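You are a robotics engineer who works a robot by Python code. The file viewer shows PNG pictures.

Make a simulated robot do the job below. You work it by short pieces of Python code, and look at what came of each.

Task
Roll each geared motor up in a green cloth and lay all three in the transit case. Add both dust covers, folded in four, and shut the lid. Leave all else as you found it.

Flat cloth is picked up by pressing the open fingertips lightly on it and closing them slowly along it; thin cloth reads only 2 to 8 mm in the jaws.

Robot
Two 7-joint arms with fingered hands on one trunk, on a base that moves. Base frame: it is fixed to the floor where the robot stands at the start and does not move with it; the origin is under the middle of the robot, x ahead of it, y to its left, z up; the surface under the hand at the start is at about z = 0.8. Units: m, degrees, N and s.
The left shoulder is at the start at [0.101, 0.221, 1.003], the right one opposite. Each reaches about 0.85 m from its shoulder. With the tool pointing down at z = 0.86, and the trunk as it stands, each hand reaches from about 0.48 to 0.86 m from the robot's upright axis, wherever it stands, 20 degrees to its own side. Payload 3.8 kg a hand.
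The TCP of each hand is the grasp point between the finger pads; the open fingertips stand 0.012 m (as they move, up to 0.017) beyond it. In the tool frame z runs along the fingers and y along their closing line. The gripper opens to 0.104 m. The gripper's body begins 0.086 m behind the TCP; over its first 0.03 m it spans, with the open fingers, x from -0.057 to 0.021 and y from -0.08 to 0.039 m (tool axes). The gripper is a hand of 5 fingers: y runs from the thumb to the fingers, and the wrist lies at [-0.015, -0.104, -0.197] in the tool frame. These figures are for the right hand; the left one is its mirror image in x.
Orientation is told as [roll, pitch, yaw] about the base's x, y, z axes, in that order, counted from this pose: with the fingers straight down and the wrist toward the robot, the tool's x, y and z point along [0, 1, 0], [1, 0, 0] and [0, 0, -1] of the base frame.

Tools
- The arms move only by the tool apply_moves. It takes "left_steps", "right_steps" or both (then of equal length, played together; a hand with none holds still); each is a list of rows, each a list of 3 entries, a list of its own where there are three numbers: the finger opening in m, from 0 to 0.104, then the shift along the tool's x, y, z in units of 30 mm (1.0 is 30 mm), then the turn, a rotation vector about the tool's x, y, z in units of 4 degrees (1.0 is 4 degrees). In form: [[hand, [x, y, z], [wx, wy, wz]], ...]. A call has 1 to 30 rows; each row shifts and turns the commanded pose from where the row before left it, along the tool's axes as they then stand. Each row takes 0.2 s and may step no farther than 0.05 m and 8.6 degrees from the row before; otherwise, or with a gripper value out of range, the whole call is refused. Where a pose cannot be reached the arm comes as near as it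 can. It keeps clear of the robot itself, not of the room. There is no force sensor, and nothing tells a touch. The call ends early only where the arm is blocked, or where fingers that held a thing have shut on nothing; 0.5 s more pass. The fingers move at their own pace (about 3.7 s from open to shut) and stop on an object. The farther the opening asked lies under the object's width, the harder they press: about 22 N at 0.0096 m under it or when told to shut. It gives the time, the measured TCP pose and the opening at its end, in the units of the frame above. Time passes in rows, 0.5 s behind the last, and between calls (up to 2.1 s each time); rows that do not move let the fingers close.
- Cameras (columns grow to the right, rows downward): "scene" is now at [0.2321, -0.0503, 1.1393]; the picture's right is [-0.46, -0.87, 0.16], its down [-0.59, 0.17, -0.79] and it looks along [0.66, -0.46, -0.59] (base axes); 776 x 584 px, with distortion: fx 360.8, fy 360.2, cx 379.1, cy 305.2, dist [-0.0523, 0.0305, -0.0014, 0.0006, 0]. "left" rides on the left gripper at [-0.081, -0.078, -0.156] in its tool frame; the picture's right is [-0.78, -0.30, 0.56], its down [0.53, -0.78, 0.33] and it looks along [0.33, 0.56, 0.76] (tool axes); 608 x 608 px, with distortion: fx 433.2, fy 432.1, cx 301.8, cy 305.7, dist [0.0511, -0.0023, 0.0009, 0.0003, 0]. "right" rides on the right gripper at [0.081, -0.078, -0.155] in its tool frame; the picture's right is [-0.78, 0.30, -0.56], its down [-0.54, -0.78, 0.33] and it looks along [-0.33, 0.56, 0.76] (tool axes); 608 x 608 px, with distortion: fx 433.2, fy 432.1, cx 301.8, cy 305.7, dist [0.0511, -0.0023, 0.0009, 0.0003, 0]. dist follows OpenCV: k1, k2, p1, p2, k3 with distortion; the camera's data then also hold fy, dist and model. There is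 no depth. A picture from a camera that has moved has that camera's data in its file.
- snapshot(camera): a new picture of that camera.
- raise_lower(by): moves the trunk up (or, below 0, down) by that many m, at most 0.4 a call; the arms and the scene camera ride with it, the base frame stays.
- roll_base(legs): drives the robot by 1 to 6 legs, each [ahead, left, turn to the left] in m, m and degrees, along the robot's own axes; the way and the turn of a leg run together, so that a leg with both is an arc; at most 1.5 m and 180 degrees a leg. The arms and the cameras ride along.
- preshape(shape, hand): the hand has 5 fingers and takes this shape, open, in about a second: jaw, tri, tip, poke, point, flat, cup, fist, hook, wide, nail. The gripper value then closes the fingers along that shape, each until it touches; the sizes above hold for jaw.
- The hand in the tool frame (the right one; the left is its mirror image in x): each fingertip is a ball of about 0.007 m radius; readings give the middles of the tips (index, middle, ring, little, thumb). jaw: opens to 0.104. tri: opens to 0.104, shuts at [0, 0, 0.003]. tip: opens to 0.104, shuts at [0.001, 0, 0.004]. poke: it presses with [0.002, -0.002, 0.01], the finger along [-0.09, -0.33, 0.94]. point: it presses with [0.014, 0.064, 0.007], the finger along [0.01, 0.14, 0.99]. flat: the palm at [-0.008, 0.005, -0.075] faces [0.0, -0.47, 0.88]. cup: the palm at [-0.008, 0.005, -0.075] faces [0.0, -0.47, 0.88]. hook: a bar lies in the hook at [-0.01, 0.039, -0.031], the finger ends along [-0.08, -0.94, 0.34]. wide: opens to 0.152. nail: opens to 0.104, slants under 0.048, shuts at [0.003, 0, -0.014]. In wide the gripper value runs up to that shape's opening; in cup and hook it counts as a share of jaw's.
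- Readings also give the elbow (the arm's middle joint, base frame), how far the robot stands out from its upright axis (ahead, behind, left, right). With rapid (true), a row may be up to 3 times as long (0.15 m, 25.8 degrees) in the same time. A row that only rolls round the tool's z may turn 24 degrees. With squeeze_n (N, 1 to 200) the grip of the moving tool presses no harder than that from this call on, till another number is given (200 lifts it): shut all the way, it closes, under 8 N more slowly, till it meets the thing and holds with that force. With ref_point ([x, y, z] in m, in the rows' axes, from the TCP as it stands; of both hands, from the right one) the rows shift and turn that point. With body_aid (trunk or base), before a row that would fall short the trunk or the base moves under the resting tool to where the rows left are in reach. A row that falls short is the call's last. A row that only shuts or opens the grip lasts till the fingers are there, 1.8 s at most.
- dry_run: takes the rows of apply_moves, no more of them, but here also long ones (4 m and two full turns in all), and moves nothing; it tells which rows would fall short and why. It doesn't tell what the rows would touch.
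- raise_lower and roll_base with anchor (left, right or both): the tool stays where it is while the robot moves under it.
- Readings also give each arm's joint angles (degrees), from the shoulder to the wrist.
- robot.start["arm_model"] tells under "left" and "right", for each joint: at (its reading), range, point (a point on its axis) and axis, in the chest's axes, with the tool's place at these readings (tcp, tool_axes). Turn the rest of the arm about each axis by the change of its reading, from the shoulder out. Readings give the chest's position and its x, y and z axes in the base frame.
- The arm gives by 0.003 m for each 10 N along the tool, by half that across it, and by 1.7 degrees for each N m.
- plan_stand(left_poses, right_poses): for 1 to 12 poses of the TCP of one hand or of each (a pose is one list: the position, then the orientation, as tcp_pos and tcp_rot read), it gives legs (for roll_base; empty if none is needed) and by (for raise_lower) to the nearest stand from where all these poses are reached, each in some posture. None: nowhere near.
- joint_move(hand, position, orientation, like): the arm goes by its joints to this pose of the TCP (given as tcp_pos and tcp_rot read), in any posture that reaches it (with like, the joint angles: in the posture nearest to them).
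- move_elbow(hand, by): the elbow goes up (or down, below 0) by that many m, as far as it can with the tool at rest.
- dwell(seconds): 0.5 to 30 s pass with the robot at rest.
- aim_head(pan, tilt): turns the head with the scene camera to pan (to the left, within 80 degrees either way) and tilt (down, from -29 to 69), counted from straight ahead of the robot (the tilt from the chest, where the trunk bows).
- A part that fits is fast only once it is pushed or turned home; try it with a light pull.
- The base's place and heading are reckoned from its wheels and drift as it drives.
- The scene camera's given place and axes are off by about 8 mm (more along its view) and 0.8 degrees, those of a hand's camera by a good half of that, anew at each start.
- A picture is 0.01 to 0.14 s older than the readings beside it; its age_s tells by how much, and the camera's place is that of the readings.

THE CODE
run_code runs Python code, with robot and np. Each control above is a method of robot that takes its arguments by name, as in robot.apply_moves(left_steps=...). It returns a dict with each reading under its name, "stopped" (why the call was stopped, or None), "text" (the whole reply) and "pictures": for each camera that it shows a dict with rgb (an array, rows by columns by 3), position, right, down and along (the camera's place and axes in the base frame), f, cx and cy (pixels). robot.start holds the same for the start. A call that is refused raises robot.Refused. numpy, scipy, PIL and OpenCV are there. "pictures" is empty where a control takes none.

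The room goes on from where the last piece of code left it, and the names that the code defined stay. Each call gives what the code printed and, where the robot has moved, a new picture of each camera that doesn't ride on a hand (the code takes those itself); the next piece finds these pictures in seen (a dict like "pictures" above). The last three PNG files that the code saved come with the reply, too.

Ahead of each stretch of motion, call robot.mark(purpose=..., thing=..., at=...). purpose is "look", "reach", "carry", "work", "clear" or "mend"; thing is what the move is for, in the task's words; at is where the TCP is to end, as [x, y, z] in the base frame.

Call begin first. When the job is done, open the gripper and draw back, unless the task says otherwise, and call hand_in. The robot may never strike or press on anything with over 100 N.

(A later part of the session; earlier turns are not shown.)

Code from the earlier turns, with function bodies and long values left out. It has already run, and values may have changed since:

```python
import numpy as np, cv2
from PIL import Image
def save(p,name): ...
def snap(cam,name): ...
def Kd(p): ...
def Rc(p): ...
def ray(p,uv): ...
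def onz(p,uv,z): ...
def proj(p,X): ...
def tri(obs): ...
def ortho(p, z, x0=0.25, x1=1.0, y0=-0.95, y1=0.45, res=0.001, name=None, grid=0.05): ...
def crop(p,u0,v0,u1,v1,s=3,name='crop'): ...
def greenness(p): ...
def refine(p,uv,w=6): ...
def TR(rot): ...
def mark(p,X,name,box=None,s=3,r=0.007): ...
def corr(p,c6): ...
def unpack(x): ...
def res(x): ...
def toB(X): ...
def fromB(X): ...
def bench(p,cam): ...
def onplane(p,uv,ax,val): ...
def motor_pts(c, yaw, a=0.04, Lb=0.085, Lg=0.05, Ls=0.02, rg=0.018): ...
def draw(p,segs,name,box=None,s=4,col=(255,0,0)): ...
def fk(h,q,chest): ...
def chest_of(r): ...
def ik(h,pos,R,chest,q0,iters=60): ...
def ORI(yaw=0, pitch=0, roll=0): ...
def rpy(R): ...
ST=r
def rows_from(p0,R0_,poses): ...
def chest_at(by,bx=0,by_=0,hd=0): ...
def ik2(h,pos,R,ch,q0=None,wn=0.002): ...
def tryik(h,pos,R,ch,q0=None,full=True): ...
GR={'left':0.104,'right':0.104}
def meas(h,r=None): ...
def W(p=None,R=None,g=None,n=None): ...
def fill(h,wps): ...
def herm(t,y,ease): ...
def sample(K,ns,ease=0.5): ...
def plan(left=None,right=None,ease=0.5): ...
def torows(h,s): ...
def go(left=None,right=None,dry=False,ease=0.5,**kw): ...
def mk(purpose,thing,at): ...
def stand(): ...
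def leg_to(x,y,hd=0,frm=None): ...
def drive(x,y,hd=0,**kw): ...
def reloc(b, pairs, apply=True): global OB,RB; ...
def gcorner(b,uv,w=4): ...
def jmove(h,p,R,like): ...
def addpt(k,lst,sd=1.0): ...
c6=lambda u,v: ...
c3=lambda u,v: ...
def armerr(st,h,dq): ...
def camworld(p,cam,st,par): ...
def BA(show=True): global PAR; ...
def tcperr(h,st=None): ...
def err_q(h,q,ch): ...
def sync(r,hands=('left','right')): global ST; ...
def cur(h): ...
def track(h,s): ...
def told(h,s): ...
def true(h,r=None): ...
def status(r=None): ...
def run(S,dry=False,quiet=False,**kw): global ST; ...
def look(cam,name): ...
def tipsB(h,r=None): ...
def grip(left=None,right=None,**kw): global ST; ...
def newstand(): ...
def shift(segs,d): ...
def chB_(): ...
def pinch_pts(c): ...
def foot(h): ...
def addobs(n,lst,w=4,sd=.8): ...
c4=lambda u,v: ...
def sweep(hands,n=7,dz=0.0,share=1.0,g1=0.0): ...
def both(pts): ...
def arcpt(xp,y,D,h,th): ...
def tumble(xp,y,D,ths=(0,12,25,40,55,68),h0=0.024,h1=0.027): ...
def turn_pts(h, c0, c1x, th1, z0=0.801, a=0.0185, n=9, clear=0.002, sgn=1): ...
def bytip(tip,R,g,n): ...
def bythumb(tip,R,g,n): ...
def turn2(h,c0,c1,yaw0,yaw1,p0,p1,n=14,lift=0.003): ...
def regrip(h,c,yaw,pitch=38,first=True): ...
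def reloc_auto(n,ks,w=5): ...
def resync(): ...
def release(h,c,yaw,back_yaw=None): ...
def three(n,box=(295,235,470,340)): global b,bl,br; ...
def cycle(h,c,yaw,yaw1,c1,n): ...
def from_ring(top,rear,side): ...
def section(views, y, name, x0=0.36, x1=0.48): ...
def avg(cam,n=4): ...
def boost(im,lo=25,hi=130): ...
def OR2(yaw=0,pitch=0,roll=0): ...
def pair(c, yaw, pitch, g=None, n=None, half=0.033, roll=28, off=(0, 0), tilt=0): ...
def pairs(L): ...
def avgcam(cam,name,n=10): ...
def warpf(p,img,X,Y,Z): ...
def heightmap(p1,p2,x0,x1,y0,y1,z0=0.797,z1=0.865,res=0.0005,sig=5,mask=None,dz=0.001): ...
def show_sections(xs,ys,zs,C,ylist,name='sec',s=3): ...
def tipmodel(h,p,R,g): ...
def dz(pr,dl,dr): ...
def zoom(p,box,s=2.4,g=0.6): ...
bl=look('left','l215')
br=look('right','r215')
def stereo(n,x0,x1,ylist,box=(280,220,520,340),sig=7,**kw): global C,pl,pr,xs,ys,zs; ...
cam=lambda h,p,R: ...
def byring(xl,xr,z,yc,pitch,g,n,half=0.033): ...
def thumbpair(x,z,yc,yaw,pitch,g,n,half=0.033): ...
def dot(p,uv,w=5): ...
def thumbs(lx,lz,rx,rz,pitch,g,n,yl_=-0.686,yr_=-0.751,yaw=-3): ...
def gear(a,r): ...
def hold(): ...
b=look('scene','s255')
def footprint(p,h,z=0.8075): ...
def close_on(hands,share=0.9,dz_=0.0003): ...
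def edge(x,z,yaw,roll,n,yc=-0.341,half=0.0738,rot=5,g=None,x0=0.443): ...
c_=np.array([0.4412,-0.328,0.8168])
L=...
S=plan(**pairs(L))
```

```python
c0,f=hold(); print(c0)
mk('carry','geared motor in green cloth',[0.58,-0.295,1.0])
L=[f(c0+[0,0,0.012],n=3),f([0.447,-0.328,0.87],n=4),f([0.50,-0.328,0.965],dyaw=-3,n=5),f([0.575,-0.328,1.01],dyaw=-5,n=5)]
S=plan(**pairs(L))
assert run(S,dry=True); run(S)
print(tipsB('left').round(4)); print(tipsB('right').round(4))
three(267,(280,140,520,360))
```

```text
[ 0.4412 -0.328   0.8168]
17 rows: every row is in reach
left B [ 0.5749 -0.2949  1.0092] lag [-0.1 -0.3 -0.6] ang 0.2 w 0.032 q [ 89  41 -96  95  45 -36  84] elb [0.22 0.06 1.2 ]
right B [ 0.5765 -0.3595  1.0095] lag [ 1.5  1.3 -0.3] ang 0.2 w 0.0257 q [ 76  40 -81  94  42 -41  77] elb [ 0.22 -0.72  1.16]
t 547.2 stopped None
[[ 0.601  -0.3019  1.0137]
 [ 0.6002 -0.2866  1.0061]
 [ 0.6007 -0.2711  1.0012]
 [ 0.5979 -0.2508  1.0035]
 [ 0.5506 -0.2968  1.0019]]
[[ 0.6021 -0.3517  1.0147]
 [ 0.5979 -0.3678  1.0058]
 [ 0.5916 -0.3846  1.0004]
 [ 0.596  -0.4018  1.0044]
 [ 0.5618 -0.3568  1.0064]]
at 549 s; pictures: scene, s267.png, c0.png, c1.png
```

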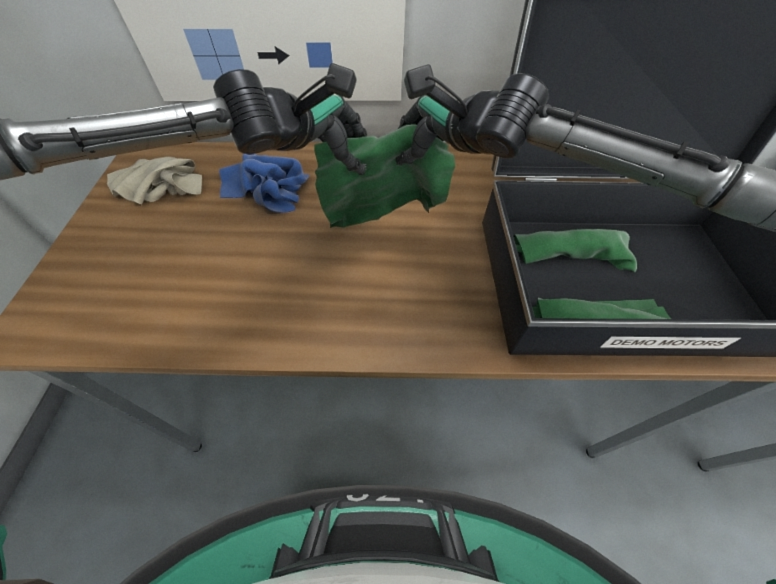

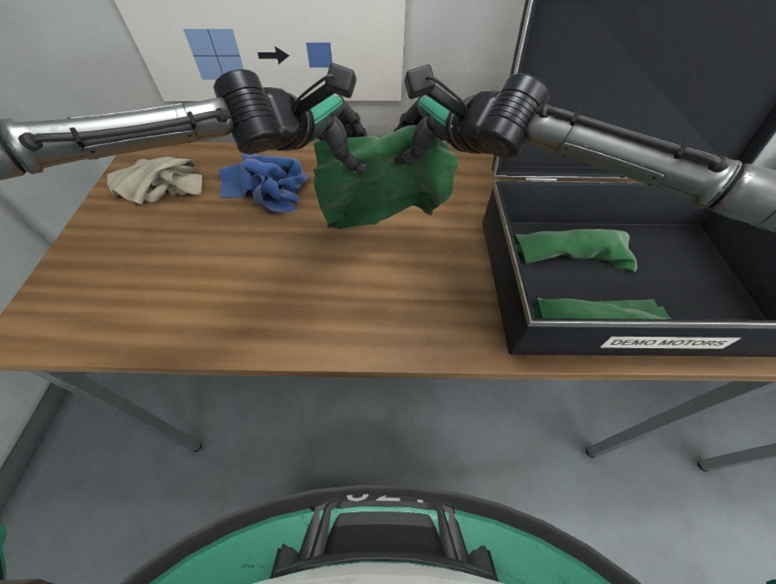

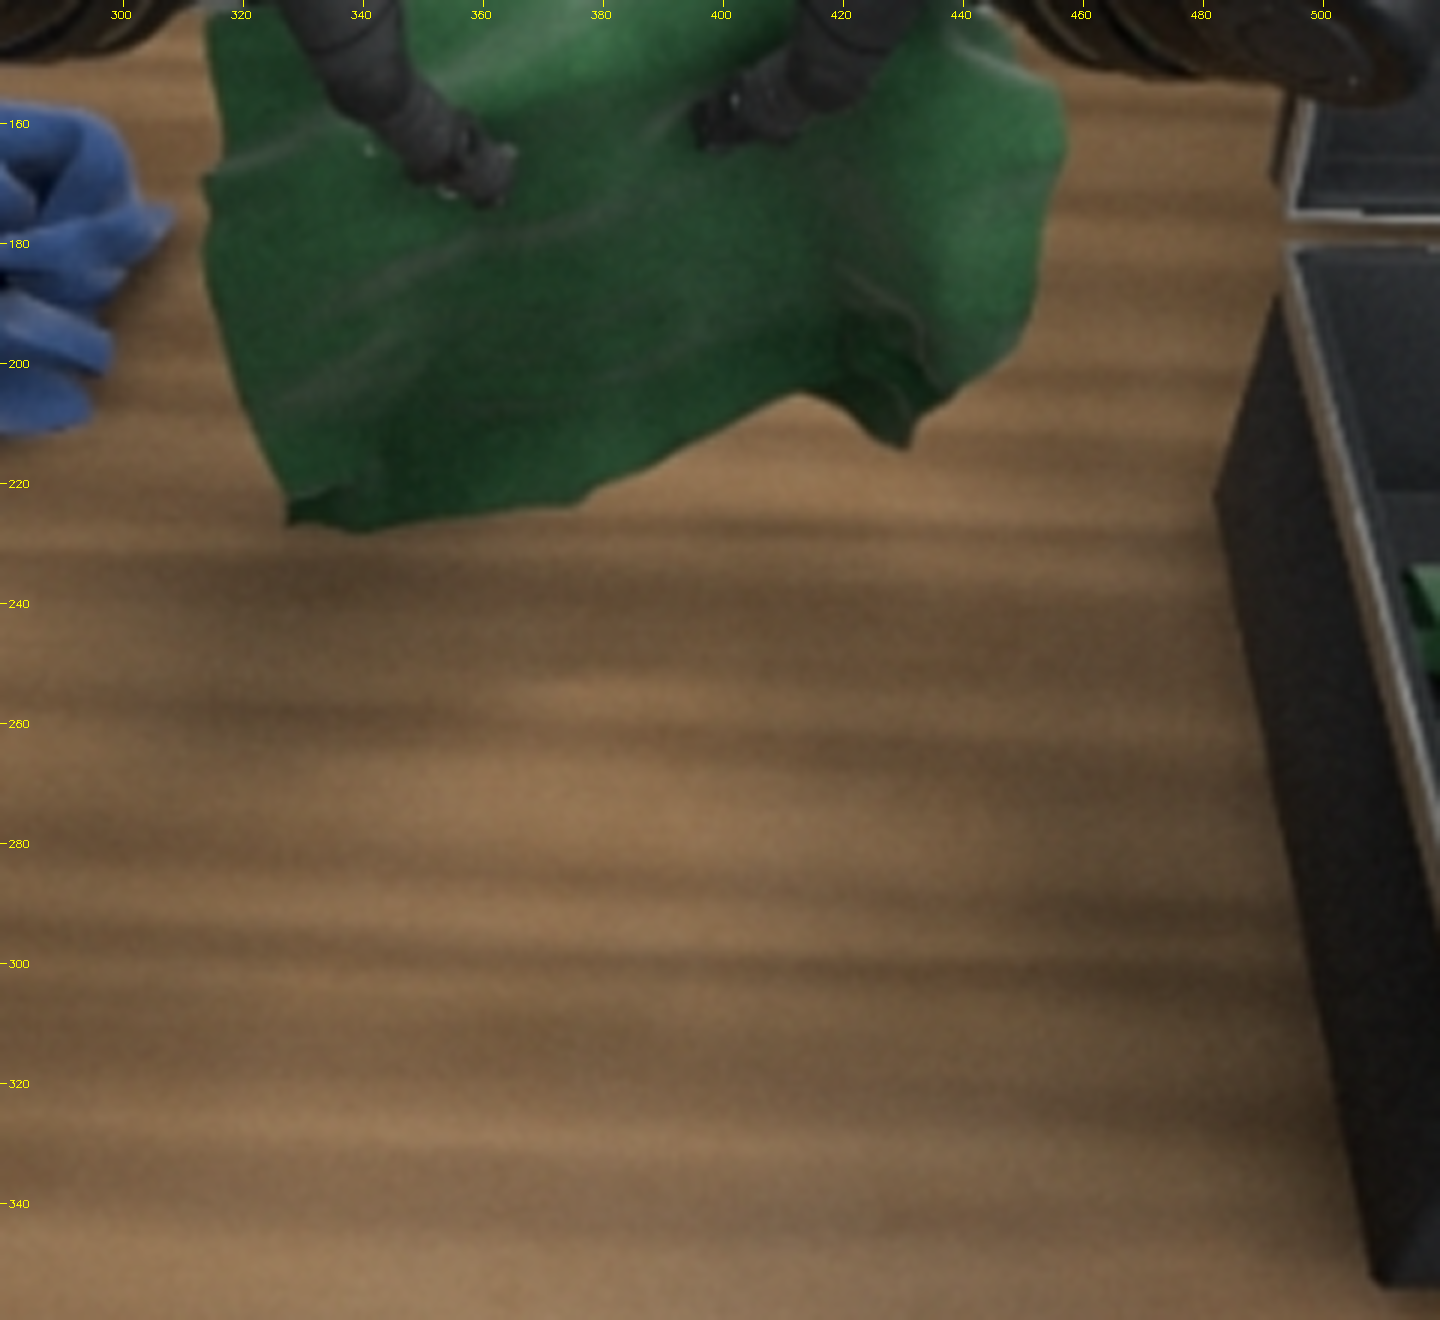

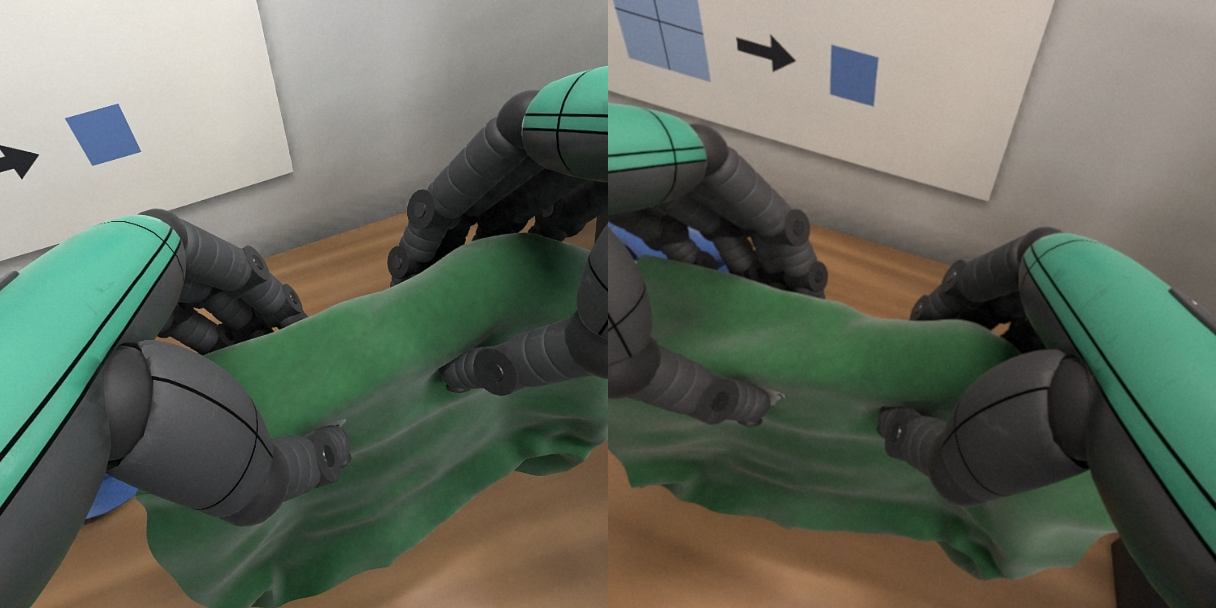

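```python
c0,f=hold(); print(c0)
mk('work','geared motor in green cloth',[0.427,-0.295,0.825])
L=[f([0.586,-0.328,0.972],n=3),f([0.545,-0.328,0.912],n=4),f([0.475,-0.328,0.858],n=5),f([0.437,-0.328,0.834],n=4),f([0.428,-0.328,0.825],n=3)]
S=plan(**pairs(L))
assert run(S,dry=True); run(S)
print(tipsB('left').round(4)); print(tipsB('right').round(4))
three(268,(280,200,520,360))
```

```text
[ 0.575 -0.328  1.01 ]
19 rows: every row is in reach
!! stopped in row 14 (left hand): the held thing left the tool; the commanded pose is now the measured one []
left B [ 0.4595 -0.2949  0.848 ] lag [31.1 -0.3 23.5] ang 0.2 w 0.0155 q [ 59  47 -90 106   3 -37 106] elb [0.17 0.08 1.1 ]
right B [ 0.4604 -0.36    0.8489] lag [32.8  0.8 24.1] ang 0.2 w 0.0142 q [ 47  44 -78 106   4 -39  97] elb [ 0.15 -0.74  1.07]
t 553.0 stopped stopped in row 14 (left hand): the held thing left the tool; the commanded pose is now the measured one
Traceback (most recent call last):
  File "code164", line 5, in <module>
    assert run(S,dry=True); run(S)
                            ~~~^^^
  File "code20", line 50, in run
    print('!!',r['stopped'],[l for l in r['text'].split('\n') if 'short' in l]); status(); sync(r,list(S)); raise RuntimeError('stopped')
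                                                                                                            ^^^^^^^^^^^^^^^^^^^^^^^^^^^^^
RuntimeError: stopped
at 553 s; pictures: scene
```

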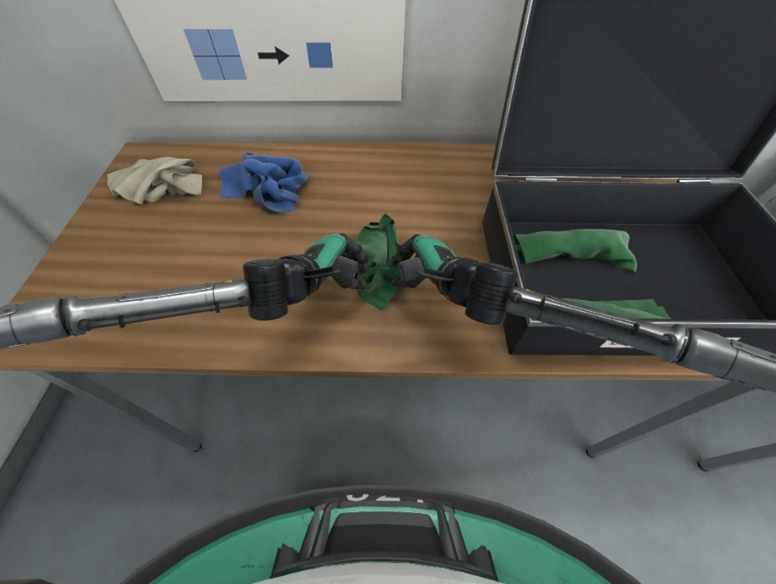

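```python
three(268,(300,190,460,330))
print(tipsB('left').round(4)); print(tipsB('right').round(4))
```

```text
[[ 0.4754 -0.3016  0.8507]
 [ 0.476  -0.2871  0.8424]
 [ 0.4782 -0.2719  0.8386]
 [ 0.4775 -0.2525  0.8429]
 [ 0.4449 -0.296   0.842 ]]
[[ 0.4738 -0.3536  0.8509]
 [ 0.4769 -0.3683  0.8442]
 [ 0.4739 -0.3833  0.8389]
 [ 0.4739 -0.4034  0.8419]
 [ 0.4504 -0.3592  0.8452]]
at 553 s; pictures: s268.png, c0.png, c1.png
```

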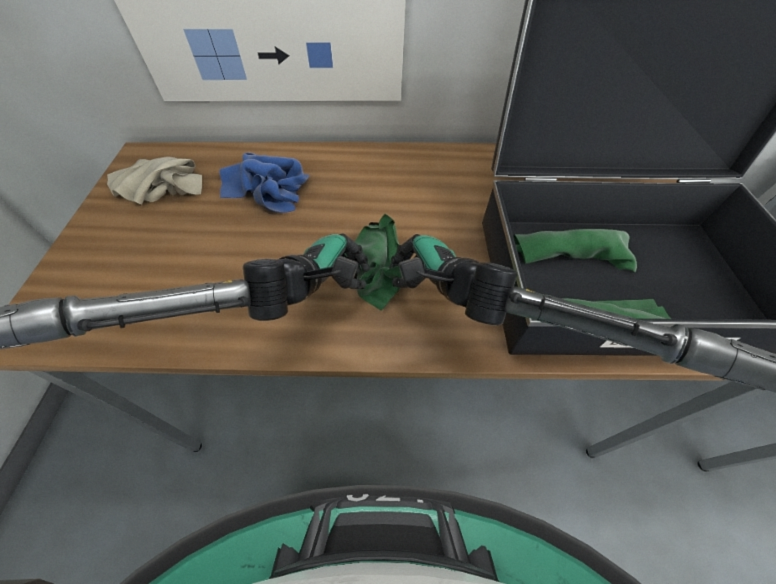

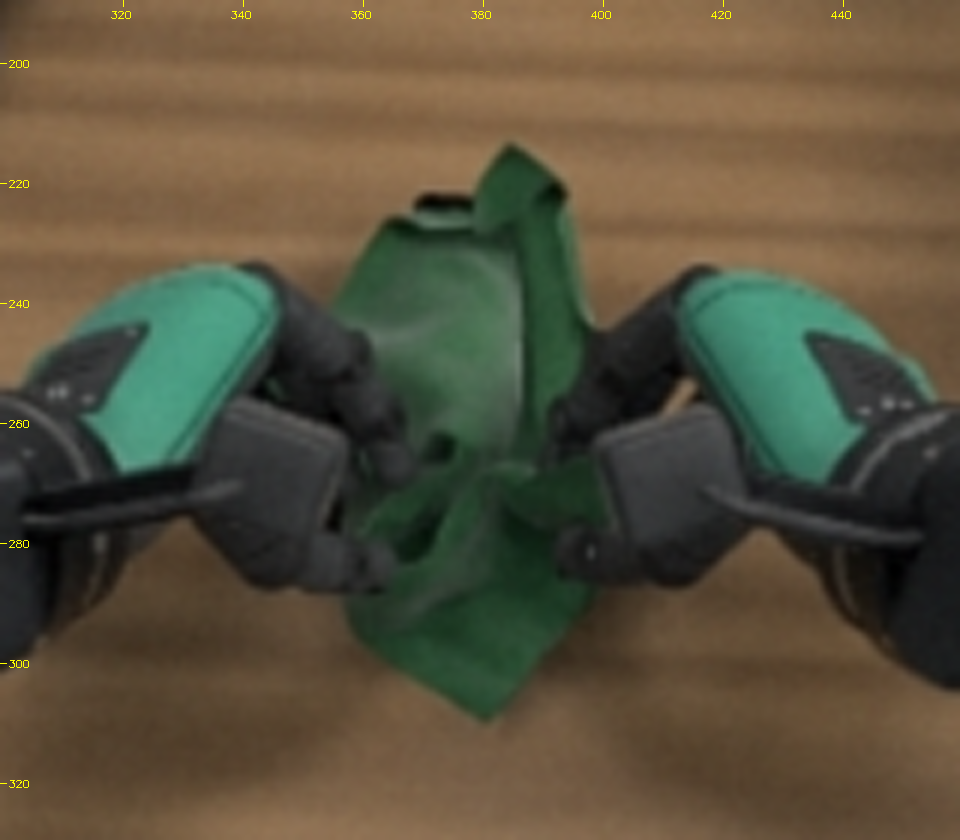

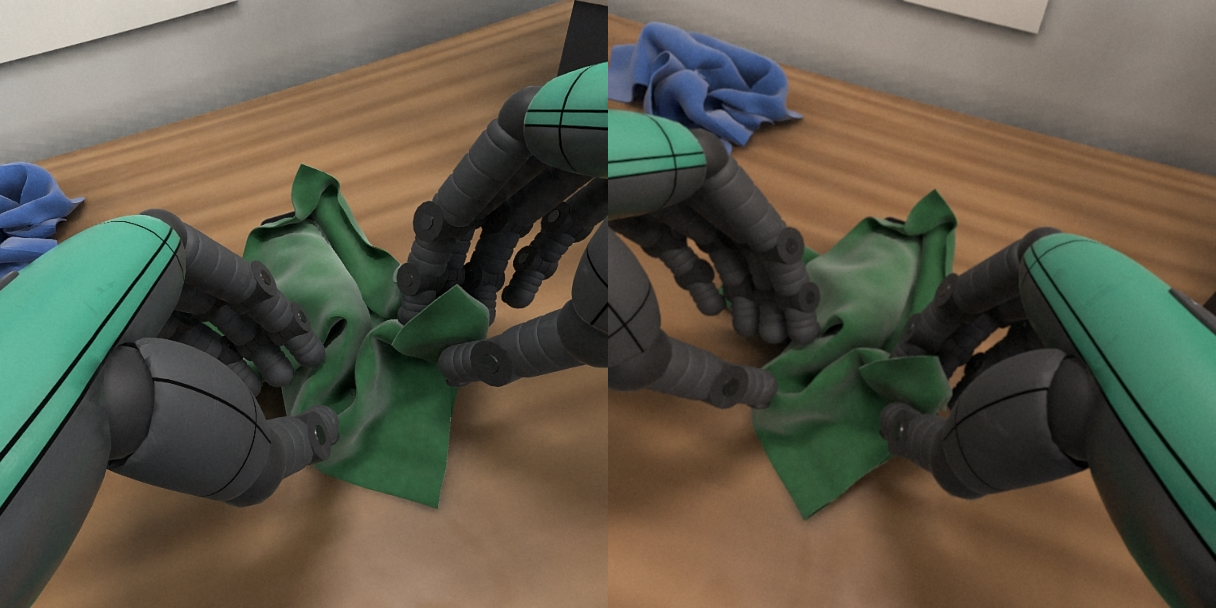

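```python
pl=avgcam('left','l268a',8); pr=avgcam('right','r268a',8)
Image.fromarray(zoom(pl,(150,140,520,530),2.8)).save('z1.png'); Image.fromarray(zoom(pr,(60,160,400,540),2.8)).save('z2.png')
for nm,a,c in (('P1',(456,285),(332,357)),('P2',(437,508),(198,518)),('P3',(302,164),(326,189))):
    print(nm,tri([(pl,a),(pr,c)]))
```

```text
P1 (array([ 0.4716, -0.3679,  0.8644]), [array([0.2, 0.5]), array([ 0.1, -0.5])])
P2 (array([ 0.4181, -0.3319,  0.7951]), [array([-0.3, -0.8]), array([-0.3,  0.8])])
P3 (array([ 0.5881, -0.3372,  0.8772]), [array([0.2, 0.5]), array([ 0.1, -0.5])])
at 553 s; pictures: r268a.png, z1.png, z2.png
```

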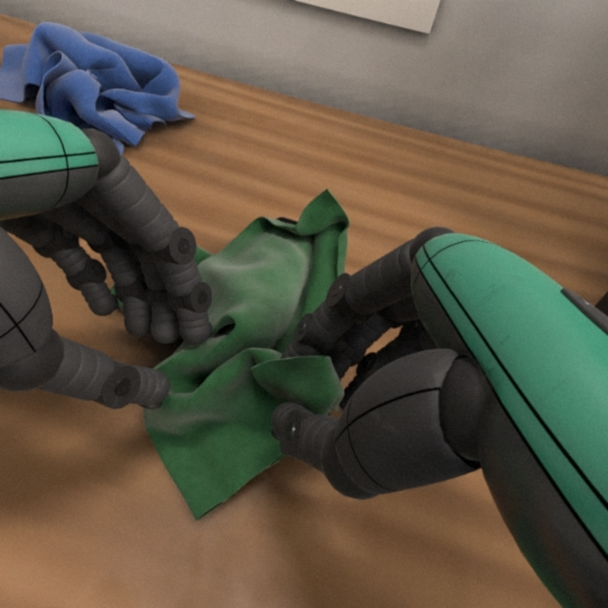

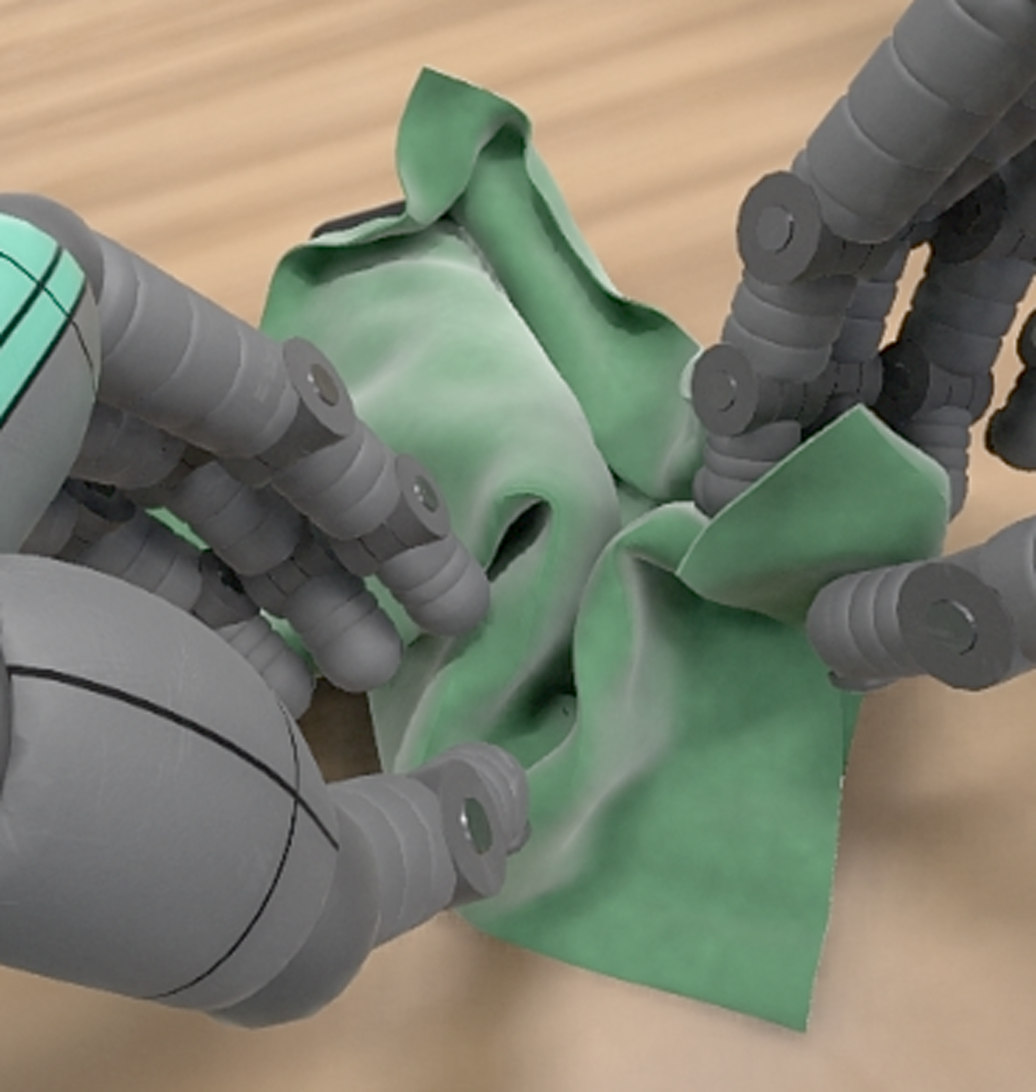

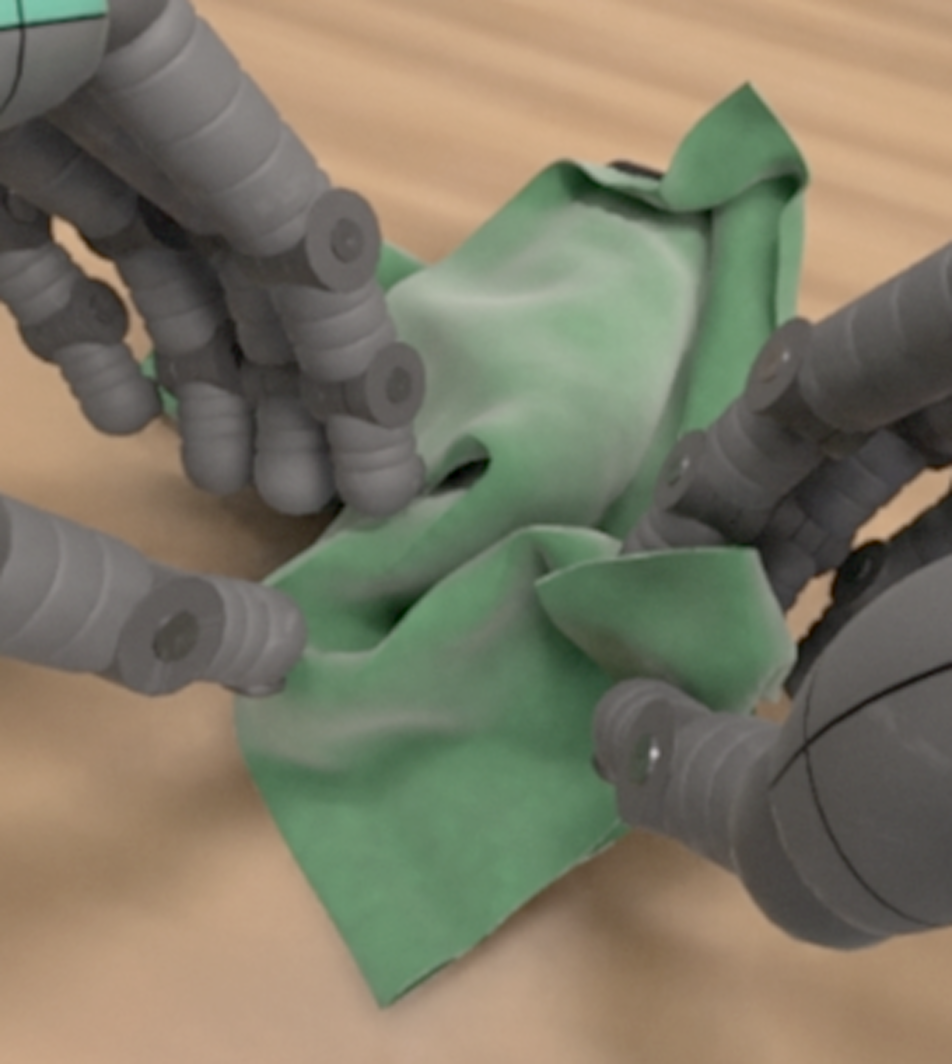

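```python
import linecache,re
for nm,a,c in (('cap',(281,214),(286,219)),('P3base',(299,220),(299,231)),('P3fold',(338,183),(348,222)),('leftcorner',(252,231),(261,217))):
    print(nm,tri([(pl,a),(pr,c)]))
ks=sorted([k for k in linecache.cache if re.fullmatch(r'code\d+',k)],key=lambda s:int(s[4:]))
print(len(ks))
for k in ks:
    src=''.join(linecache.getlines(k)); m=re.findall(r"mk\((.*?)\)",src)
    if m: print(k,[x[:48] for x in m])
```

```text
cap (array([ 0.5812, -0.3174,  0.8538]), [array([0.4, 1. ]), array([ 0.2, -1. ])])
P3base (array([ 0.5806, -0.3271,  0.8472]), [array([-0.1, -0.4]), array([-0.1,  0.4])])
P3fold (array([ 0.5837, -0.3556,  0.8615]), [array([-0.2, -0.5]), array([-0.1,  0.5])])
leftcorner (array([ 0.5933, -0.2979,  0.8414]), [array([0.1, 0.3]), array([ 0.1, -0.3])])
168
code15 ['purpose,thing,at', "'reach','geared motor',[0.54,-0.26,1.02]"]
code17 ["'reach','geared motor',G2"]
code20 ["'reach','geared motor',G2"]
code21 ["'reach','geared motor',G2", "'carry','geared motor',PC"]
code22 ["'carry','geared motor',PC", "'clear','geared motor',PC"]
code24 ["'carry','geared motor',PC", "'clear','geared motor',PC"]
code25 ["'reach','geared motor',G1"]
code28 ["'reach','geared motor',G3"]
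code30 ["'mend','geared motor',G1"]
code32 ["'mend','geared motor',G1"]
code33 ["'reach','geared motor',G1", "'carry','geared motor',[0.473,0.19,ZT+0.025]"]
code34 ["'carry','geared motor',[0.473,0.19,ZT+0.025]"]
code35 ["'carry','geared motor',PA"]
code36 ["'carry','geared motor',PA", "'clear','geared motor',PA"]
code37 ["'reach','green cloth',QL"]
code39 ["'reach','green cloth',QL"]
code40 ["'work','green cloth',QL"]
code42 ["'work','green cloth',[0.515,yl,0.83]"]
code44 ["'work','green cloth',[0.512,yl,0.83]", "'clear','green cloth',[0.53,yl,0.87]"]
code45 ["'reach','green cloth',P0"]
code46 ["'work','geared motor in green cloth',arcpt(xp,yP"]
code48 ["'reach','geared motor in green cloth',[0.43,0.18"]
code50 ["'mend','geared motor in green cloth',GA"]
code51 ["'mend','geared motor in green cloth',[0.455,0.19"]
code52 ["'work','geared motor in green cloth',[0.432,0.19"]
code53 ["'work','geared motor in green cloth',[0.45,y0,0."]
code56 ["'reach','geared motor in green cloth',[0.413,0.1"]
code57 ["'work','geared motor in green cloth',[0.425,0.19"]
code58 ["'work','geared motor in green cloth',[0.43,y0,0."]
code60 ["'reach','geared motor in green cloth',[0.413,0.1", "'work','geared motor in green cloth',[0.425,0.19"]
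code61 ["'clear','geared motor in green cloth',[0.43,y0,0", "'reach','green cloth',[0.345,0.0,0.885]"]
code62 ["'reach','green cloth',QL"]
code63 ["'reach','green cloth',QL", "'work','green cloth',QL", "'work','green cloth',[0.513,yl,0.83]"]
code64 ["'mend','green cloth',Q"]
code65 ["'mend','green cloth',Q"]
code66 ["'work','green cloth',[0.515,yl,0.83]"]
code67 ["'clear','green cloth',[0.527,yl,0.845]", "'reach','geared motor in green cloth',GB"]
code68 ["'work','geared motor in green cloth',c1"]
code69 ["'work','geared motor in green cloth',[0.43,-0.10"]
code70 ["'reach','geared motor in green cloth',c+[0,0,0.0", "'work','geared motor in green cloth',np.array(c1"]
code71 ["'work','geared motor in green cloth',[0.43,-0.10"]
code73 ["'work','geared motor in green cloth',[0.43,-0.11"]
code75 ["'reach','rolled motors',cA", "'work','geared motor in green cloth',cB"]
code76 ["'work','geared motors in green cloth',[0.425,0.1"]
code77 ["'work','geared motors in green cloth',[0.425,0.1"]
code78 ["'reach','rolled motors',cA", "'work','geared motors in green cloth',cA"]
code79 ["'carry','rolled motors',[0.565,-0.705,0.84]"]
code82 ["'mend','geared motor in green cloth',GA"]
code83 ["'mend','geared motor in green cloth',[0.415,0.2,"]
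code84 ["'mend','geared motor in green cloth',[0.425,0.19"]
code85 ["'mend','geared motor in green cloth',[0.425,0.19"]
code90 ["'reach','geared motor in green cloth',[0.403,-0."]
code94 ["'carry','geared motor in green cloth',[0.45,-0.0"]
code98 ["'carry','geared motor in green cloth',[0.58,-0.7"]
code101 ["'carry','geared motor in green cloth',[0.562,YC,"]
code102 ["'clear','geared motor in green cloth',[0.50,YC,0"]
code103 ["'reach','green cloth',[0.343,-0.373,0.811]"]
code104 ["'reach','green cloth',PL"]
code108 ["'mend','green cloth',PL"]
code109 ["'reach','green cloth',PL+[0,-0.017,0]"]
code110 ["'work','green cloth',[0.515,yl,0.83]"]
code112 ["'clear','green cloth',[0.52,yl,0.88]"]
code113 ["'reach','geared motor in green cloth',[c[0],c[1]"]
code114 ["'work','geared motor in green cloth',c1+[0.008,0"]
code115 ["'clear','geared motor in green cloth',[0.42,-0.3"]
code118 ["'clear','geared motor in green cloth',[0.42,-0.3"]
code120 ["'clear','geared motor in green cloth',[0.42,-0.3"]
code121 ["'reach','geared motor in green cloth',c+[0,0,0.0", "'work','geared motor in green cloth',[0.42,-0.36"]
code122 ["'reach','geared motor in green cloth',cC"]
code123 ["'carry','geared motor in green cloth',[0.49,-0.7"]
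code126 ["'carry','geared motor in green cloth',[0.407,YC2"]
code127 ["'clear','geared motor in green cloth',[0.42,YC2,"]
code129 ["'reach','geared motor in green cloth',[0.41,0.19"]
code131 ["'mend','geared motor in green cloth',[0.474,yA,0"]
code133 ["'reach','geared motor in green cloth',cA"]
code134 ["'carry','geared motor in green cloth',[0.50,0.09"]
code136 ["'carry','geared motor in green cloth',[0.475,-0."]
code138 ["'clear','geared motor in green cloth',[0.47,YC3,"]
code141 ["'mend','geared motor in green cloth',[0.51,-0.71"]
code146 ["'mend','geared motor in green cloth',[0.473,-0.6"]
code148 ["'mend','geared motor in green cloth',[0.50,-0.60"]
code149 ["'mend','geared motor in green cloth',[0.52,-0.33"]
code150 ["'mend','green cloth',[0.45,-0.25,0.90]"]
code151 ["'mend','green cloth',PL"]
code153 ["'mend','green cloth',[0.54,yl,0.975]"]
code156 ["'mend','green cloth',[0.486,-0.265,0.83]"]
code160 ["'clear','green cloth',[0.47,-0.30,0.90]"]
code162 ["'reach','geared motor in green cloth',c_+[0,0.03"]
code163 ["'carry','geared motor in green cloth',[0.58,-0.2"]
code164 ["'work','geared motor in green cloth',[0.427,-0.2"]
at 553 s; pictures: none, as the robot has not moved
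```

```python
xs,ys,zs,C=heightmap(pl,pr,0.42,0.62,-0.39,-0.27,z1=0.89,sig=6)
show_sections(xs,ys,zs,C,[-0.30,-0.31,-0.32,-0.33,-0.34,-0.35])
crop(b,345,200,415,290,12,'c0')
```

```text
at 553 s; pictures: sec.png, c0.png
```

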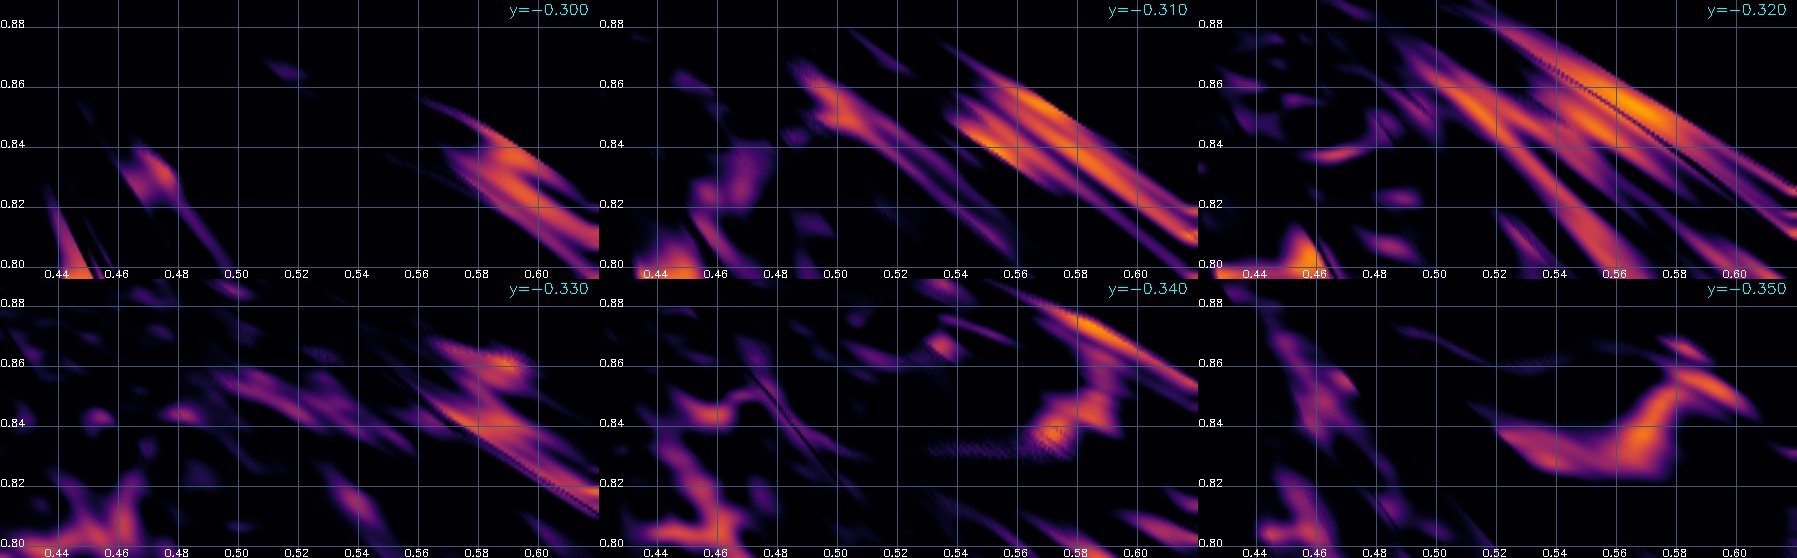

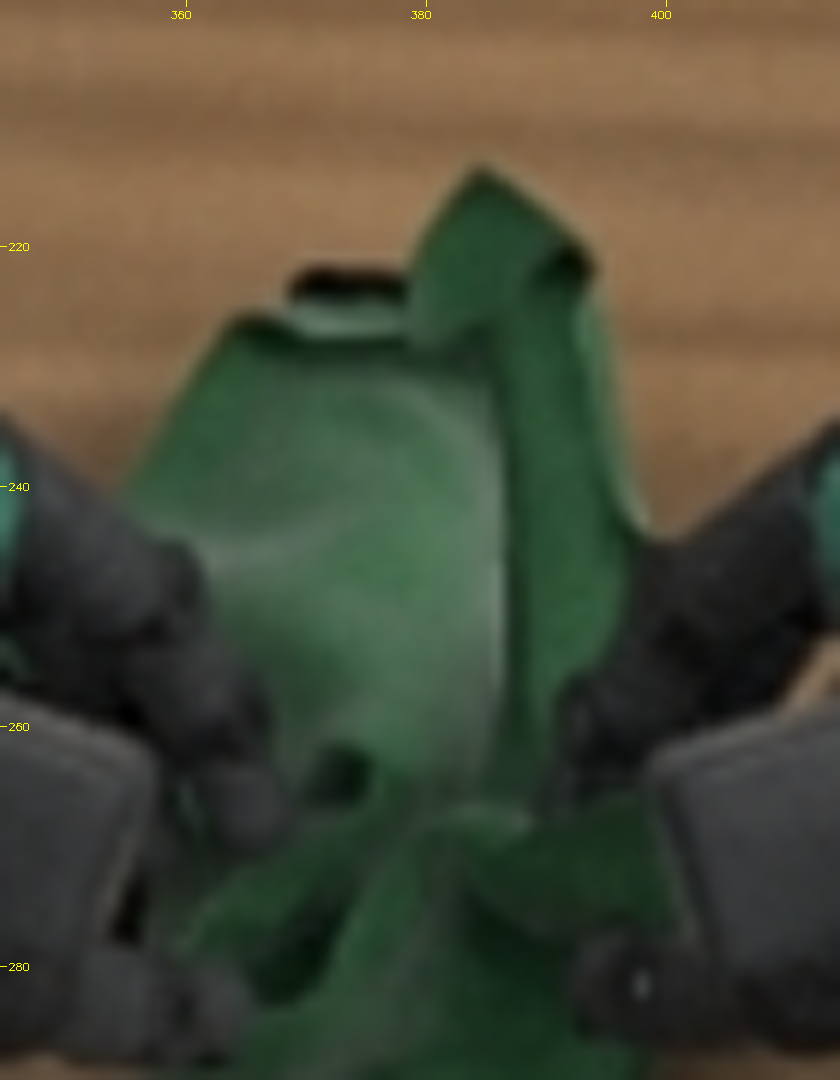

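```python
GR['left']=0.0155; GR['right']=0.0142
P3g=np.array([0.5855,-0.3385,0.865])
mk('mend','green cloth',P3g)
pl_,Rl=cur('left'); pr_,Rr=cur('right')
RL3=OR2(0,6,-10)
S=plan(left=[W(pl_+[0,0.004,0.035],Rl,0.024,3),W([0.52,-0.305,0.915],OR2(0,9,-20),0.036,4),W(P3g+[0,0,0.04],RL3,0.04,5)],
       right=[W(pr_,Rr,0.0,3),W(pr_,Rr,0.0,4),W(pr_,Rr,0.0,5)])
print('cam gap',np.round([np.linalg.norm(cam('left',*a[:2])-cam('right',*c_[:2])) for a,c_ in zip(S['left'],S['right'])],3))
print('lcam',[cam('left',*a[:2]).round(3).tolist() for a in S['left'][::3]], 'rcam',cam('right',pr_,Rr).round(3), 'rknuckle',(pr_+Rr@np.array([0.02,0.04,-0.086])).round(3),'rwrist',(pr_+Rr@np.array([-0.015,-0.104,-0.197])).round(3))
print(run(S,dry=True))
```

```text
cam gap [0.069 0.073 0.079 0.079 0.084 0.094 0.105 0.113 0.124 0.137 0.149 0.159]
lcam [[0.345, -0.293, 1.011], [0.355, -0.297, 1.049], [0.416, -0.328, 1.074], [0.466, -0.367, 1.068]] rcam [ 0.346 -0.361  1.003] rknuckle [ 0.481 -0.383  0.941] rwrist [ 0.322 -0.465  0.989]
12 rows: every row is in reach
True
at 553 s; pictures: scene
```

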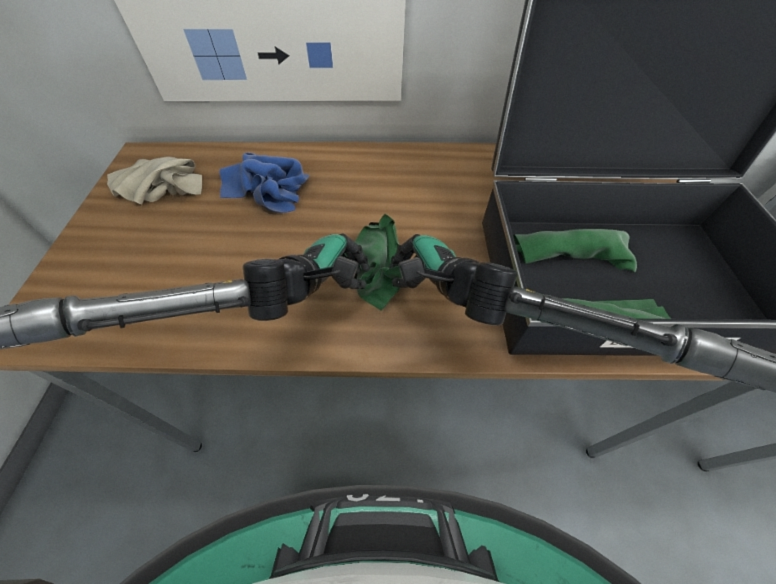

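```python
run(S); print(np.array(ST['right_fingertips'])[[0,1,4]].round(4).tolist()); three(269,(300,170,460,330)); print(tipsB('left').round(4))
```

```text
left B [ 0.5856 -0.3386  0.9046] lag [ 0.1 -0.2 -0.4] ang 0.2 w 0.0389 q [ 80  21 -94  76  41 -51  77] elb [ 0.26 -0.04  1.16]
right B [ 0.4605 -0.3598  0.8486] lag [ 0.   0.  -0.3] ang 0.1 w 0.0066 q [ 47  44 -78 106   4 -39  97] elb [ 0.15 -0.74  1.07]
t 556.3 stopped None
[[0.0078, 0.0097, 0.0034], [-0.0112, 0.0098, 0.0033], [0.0011, -0.0038, 0.0006]]
[[ 0.6128 -0.3453  0.9045]
 [ 0.6131 -0.3277  0.9007]
 [ 0.6126 -0.3121  0.9025]
 [ 0.6141 -0.2946  0.9129]
 [ 0.5595 -0.3385  0.8985]]
at 556 s; pictures: scene, s269.png, c0.png, c1.png
```

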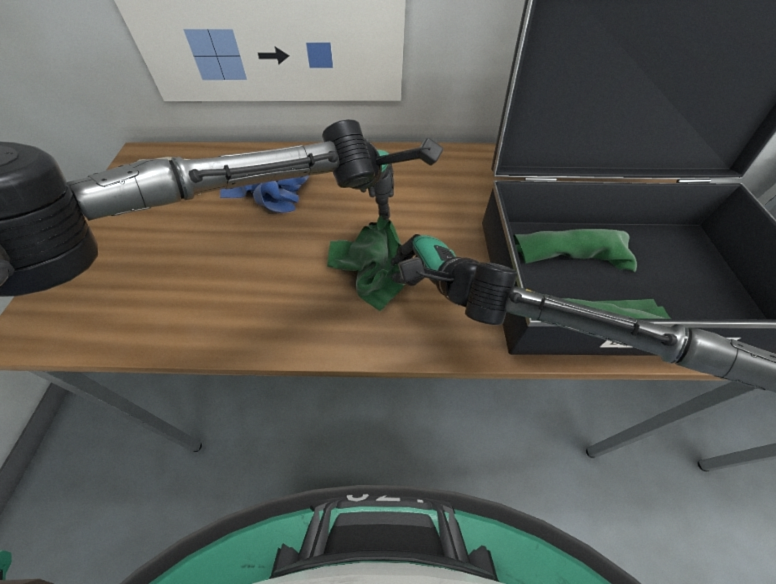

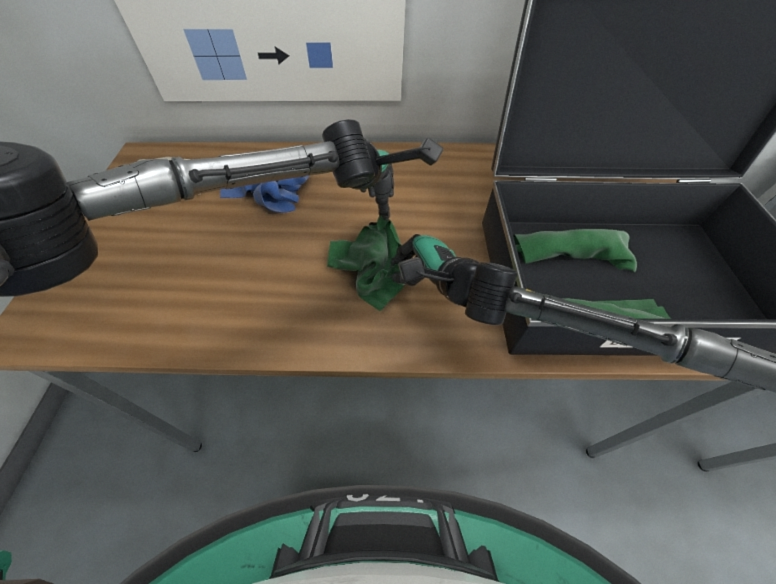

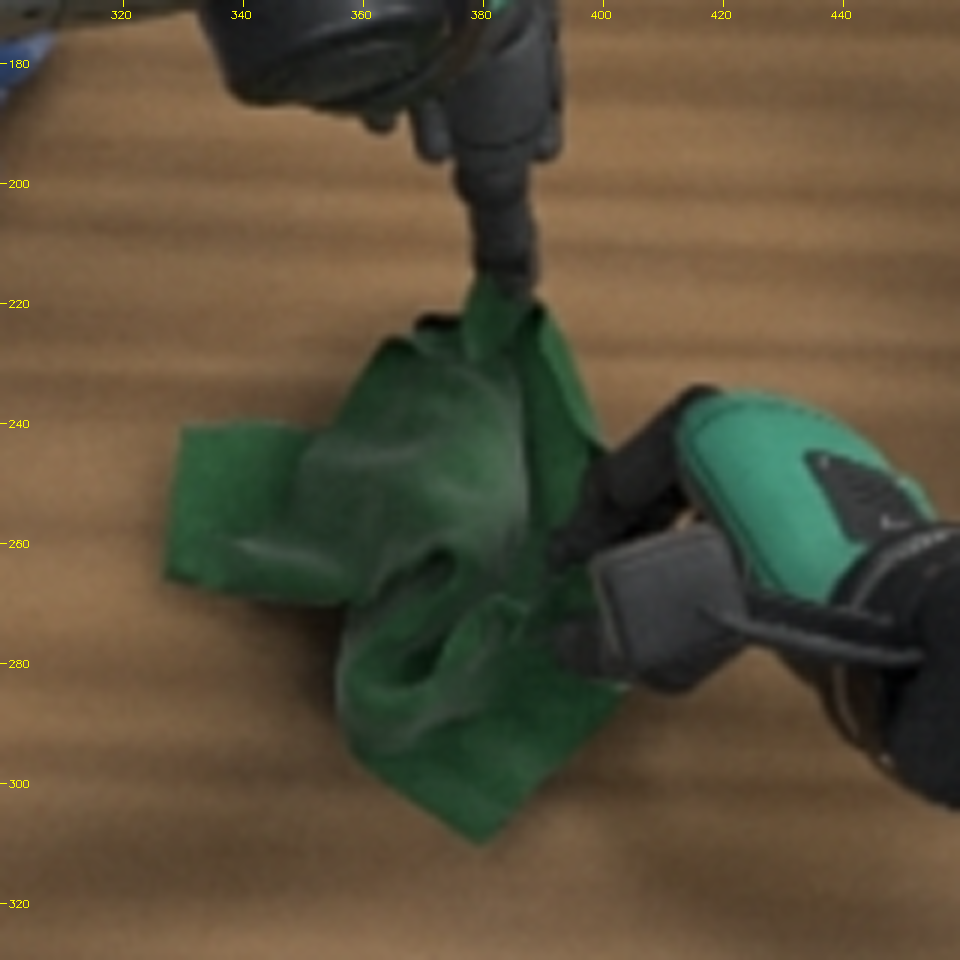

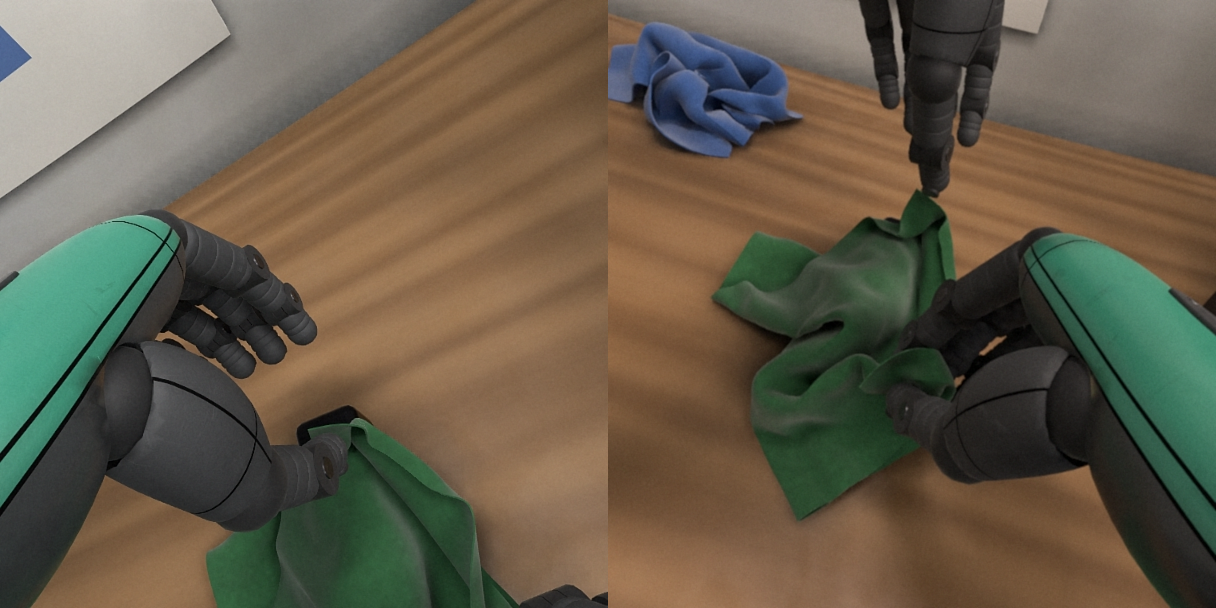

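```python
tp,e=tri([(bl,(308,430)),(br,(311,190))]); print(tp,e); print(tri([(bl,(358,419)),(br,(338,216))]))
P3g=np.array([0.5845,-0.3355,0.8635])
mk('mend','green cloth',P3g)
S=plan(left=[W(P3g,RL3,0.032,5)]); assert run(S,dry=True); run(S,quiet=True)
bl=look('left','l270'); br=look('right','r270')
Image.fromarray(np.hstack([zoom(bl,(200,260,440,500),2.6),zoom(br,(190,90,430,330),2.6)])).save('c0.png'); print(tipsB('left').round(4)); status()
```

```text
[ 0.5818 -0.3276  0.8778] [array([ 4., -1.]), array([-2.6, -1.9])]
(array([ 0.5817, -0.3477,  0.8657]), [array([ 2.5, -0.6]), array([-1.7, -1. ])])
5 rows: every row is in reach
[[ 0.6074 -0.342   0.8624]
 [ 0.6092 -0.3262  0.8597]
 [ 0.6078 -0.3092  0.8608]
 [ 0.6079 -0.2918  0.8693]
 [ 0.5608 -0.3365  0.8577]]
left B [ 0.5843 -0.3357  0.8628] lag [-0.2 -0.4 -0.6] ang 0.2 w 0.0327 q [ 77  19 -97  72  38 -47  79] elb [ 0.26 -0.04  1.14]
right B [ 0.4606 -0.3599  0.8485] lag [ 0.2 -0.1 -0.4] ang 0.1 w 0.0066 q [ 47  44 -78 106   4 -39  97] elb [ 0.15 -0.74  1.07]
t 557.6 stopped None
at 558 s; pictures: scene, l270.png, r270.png, c0.png
```

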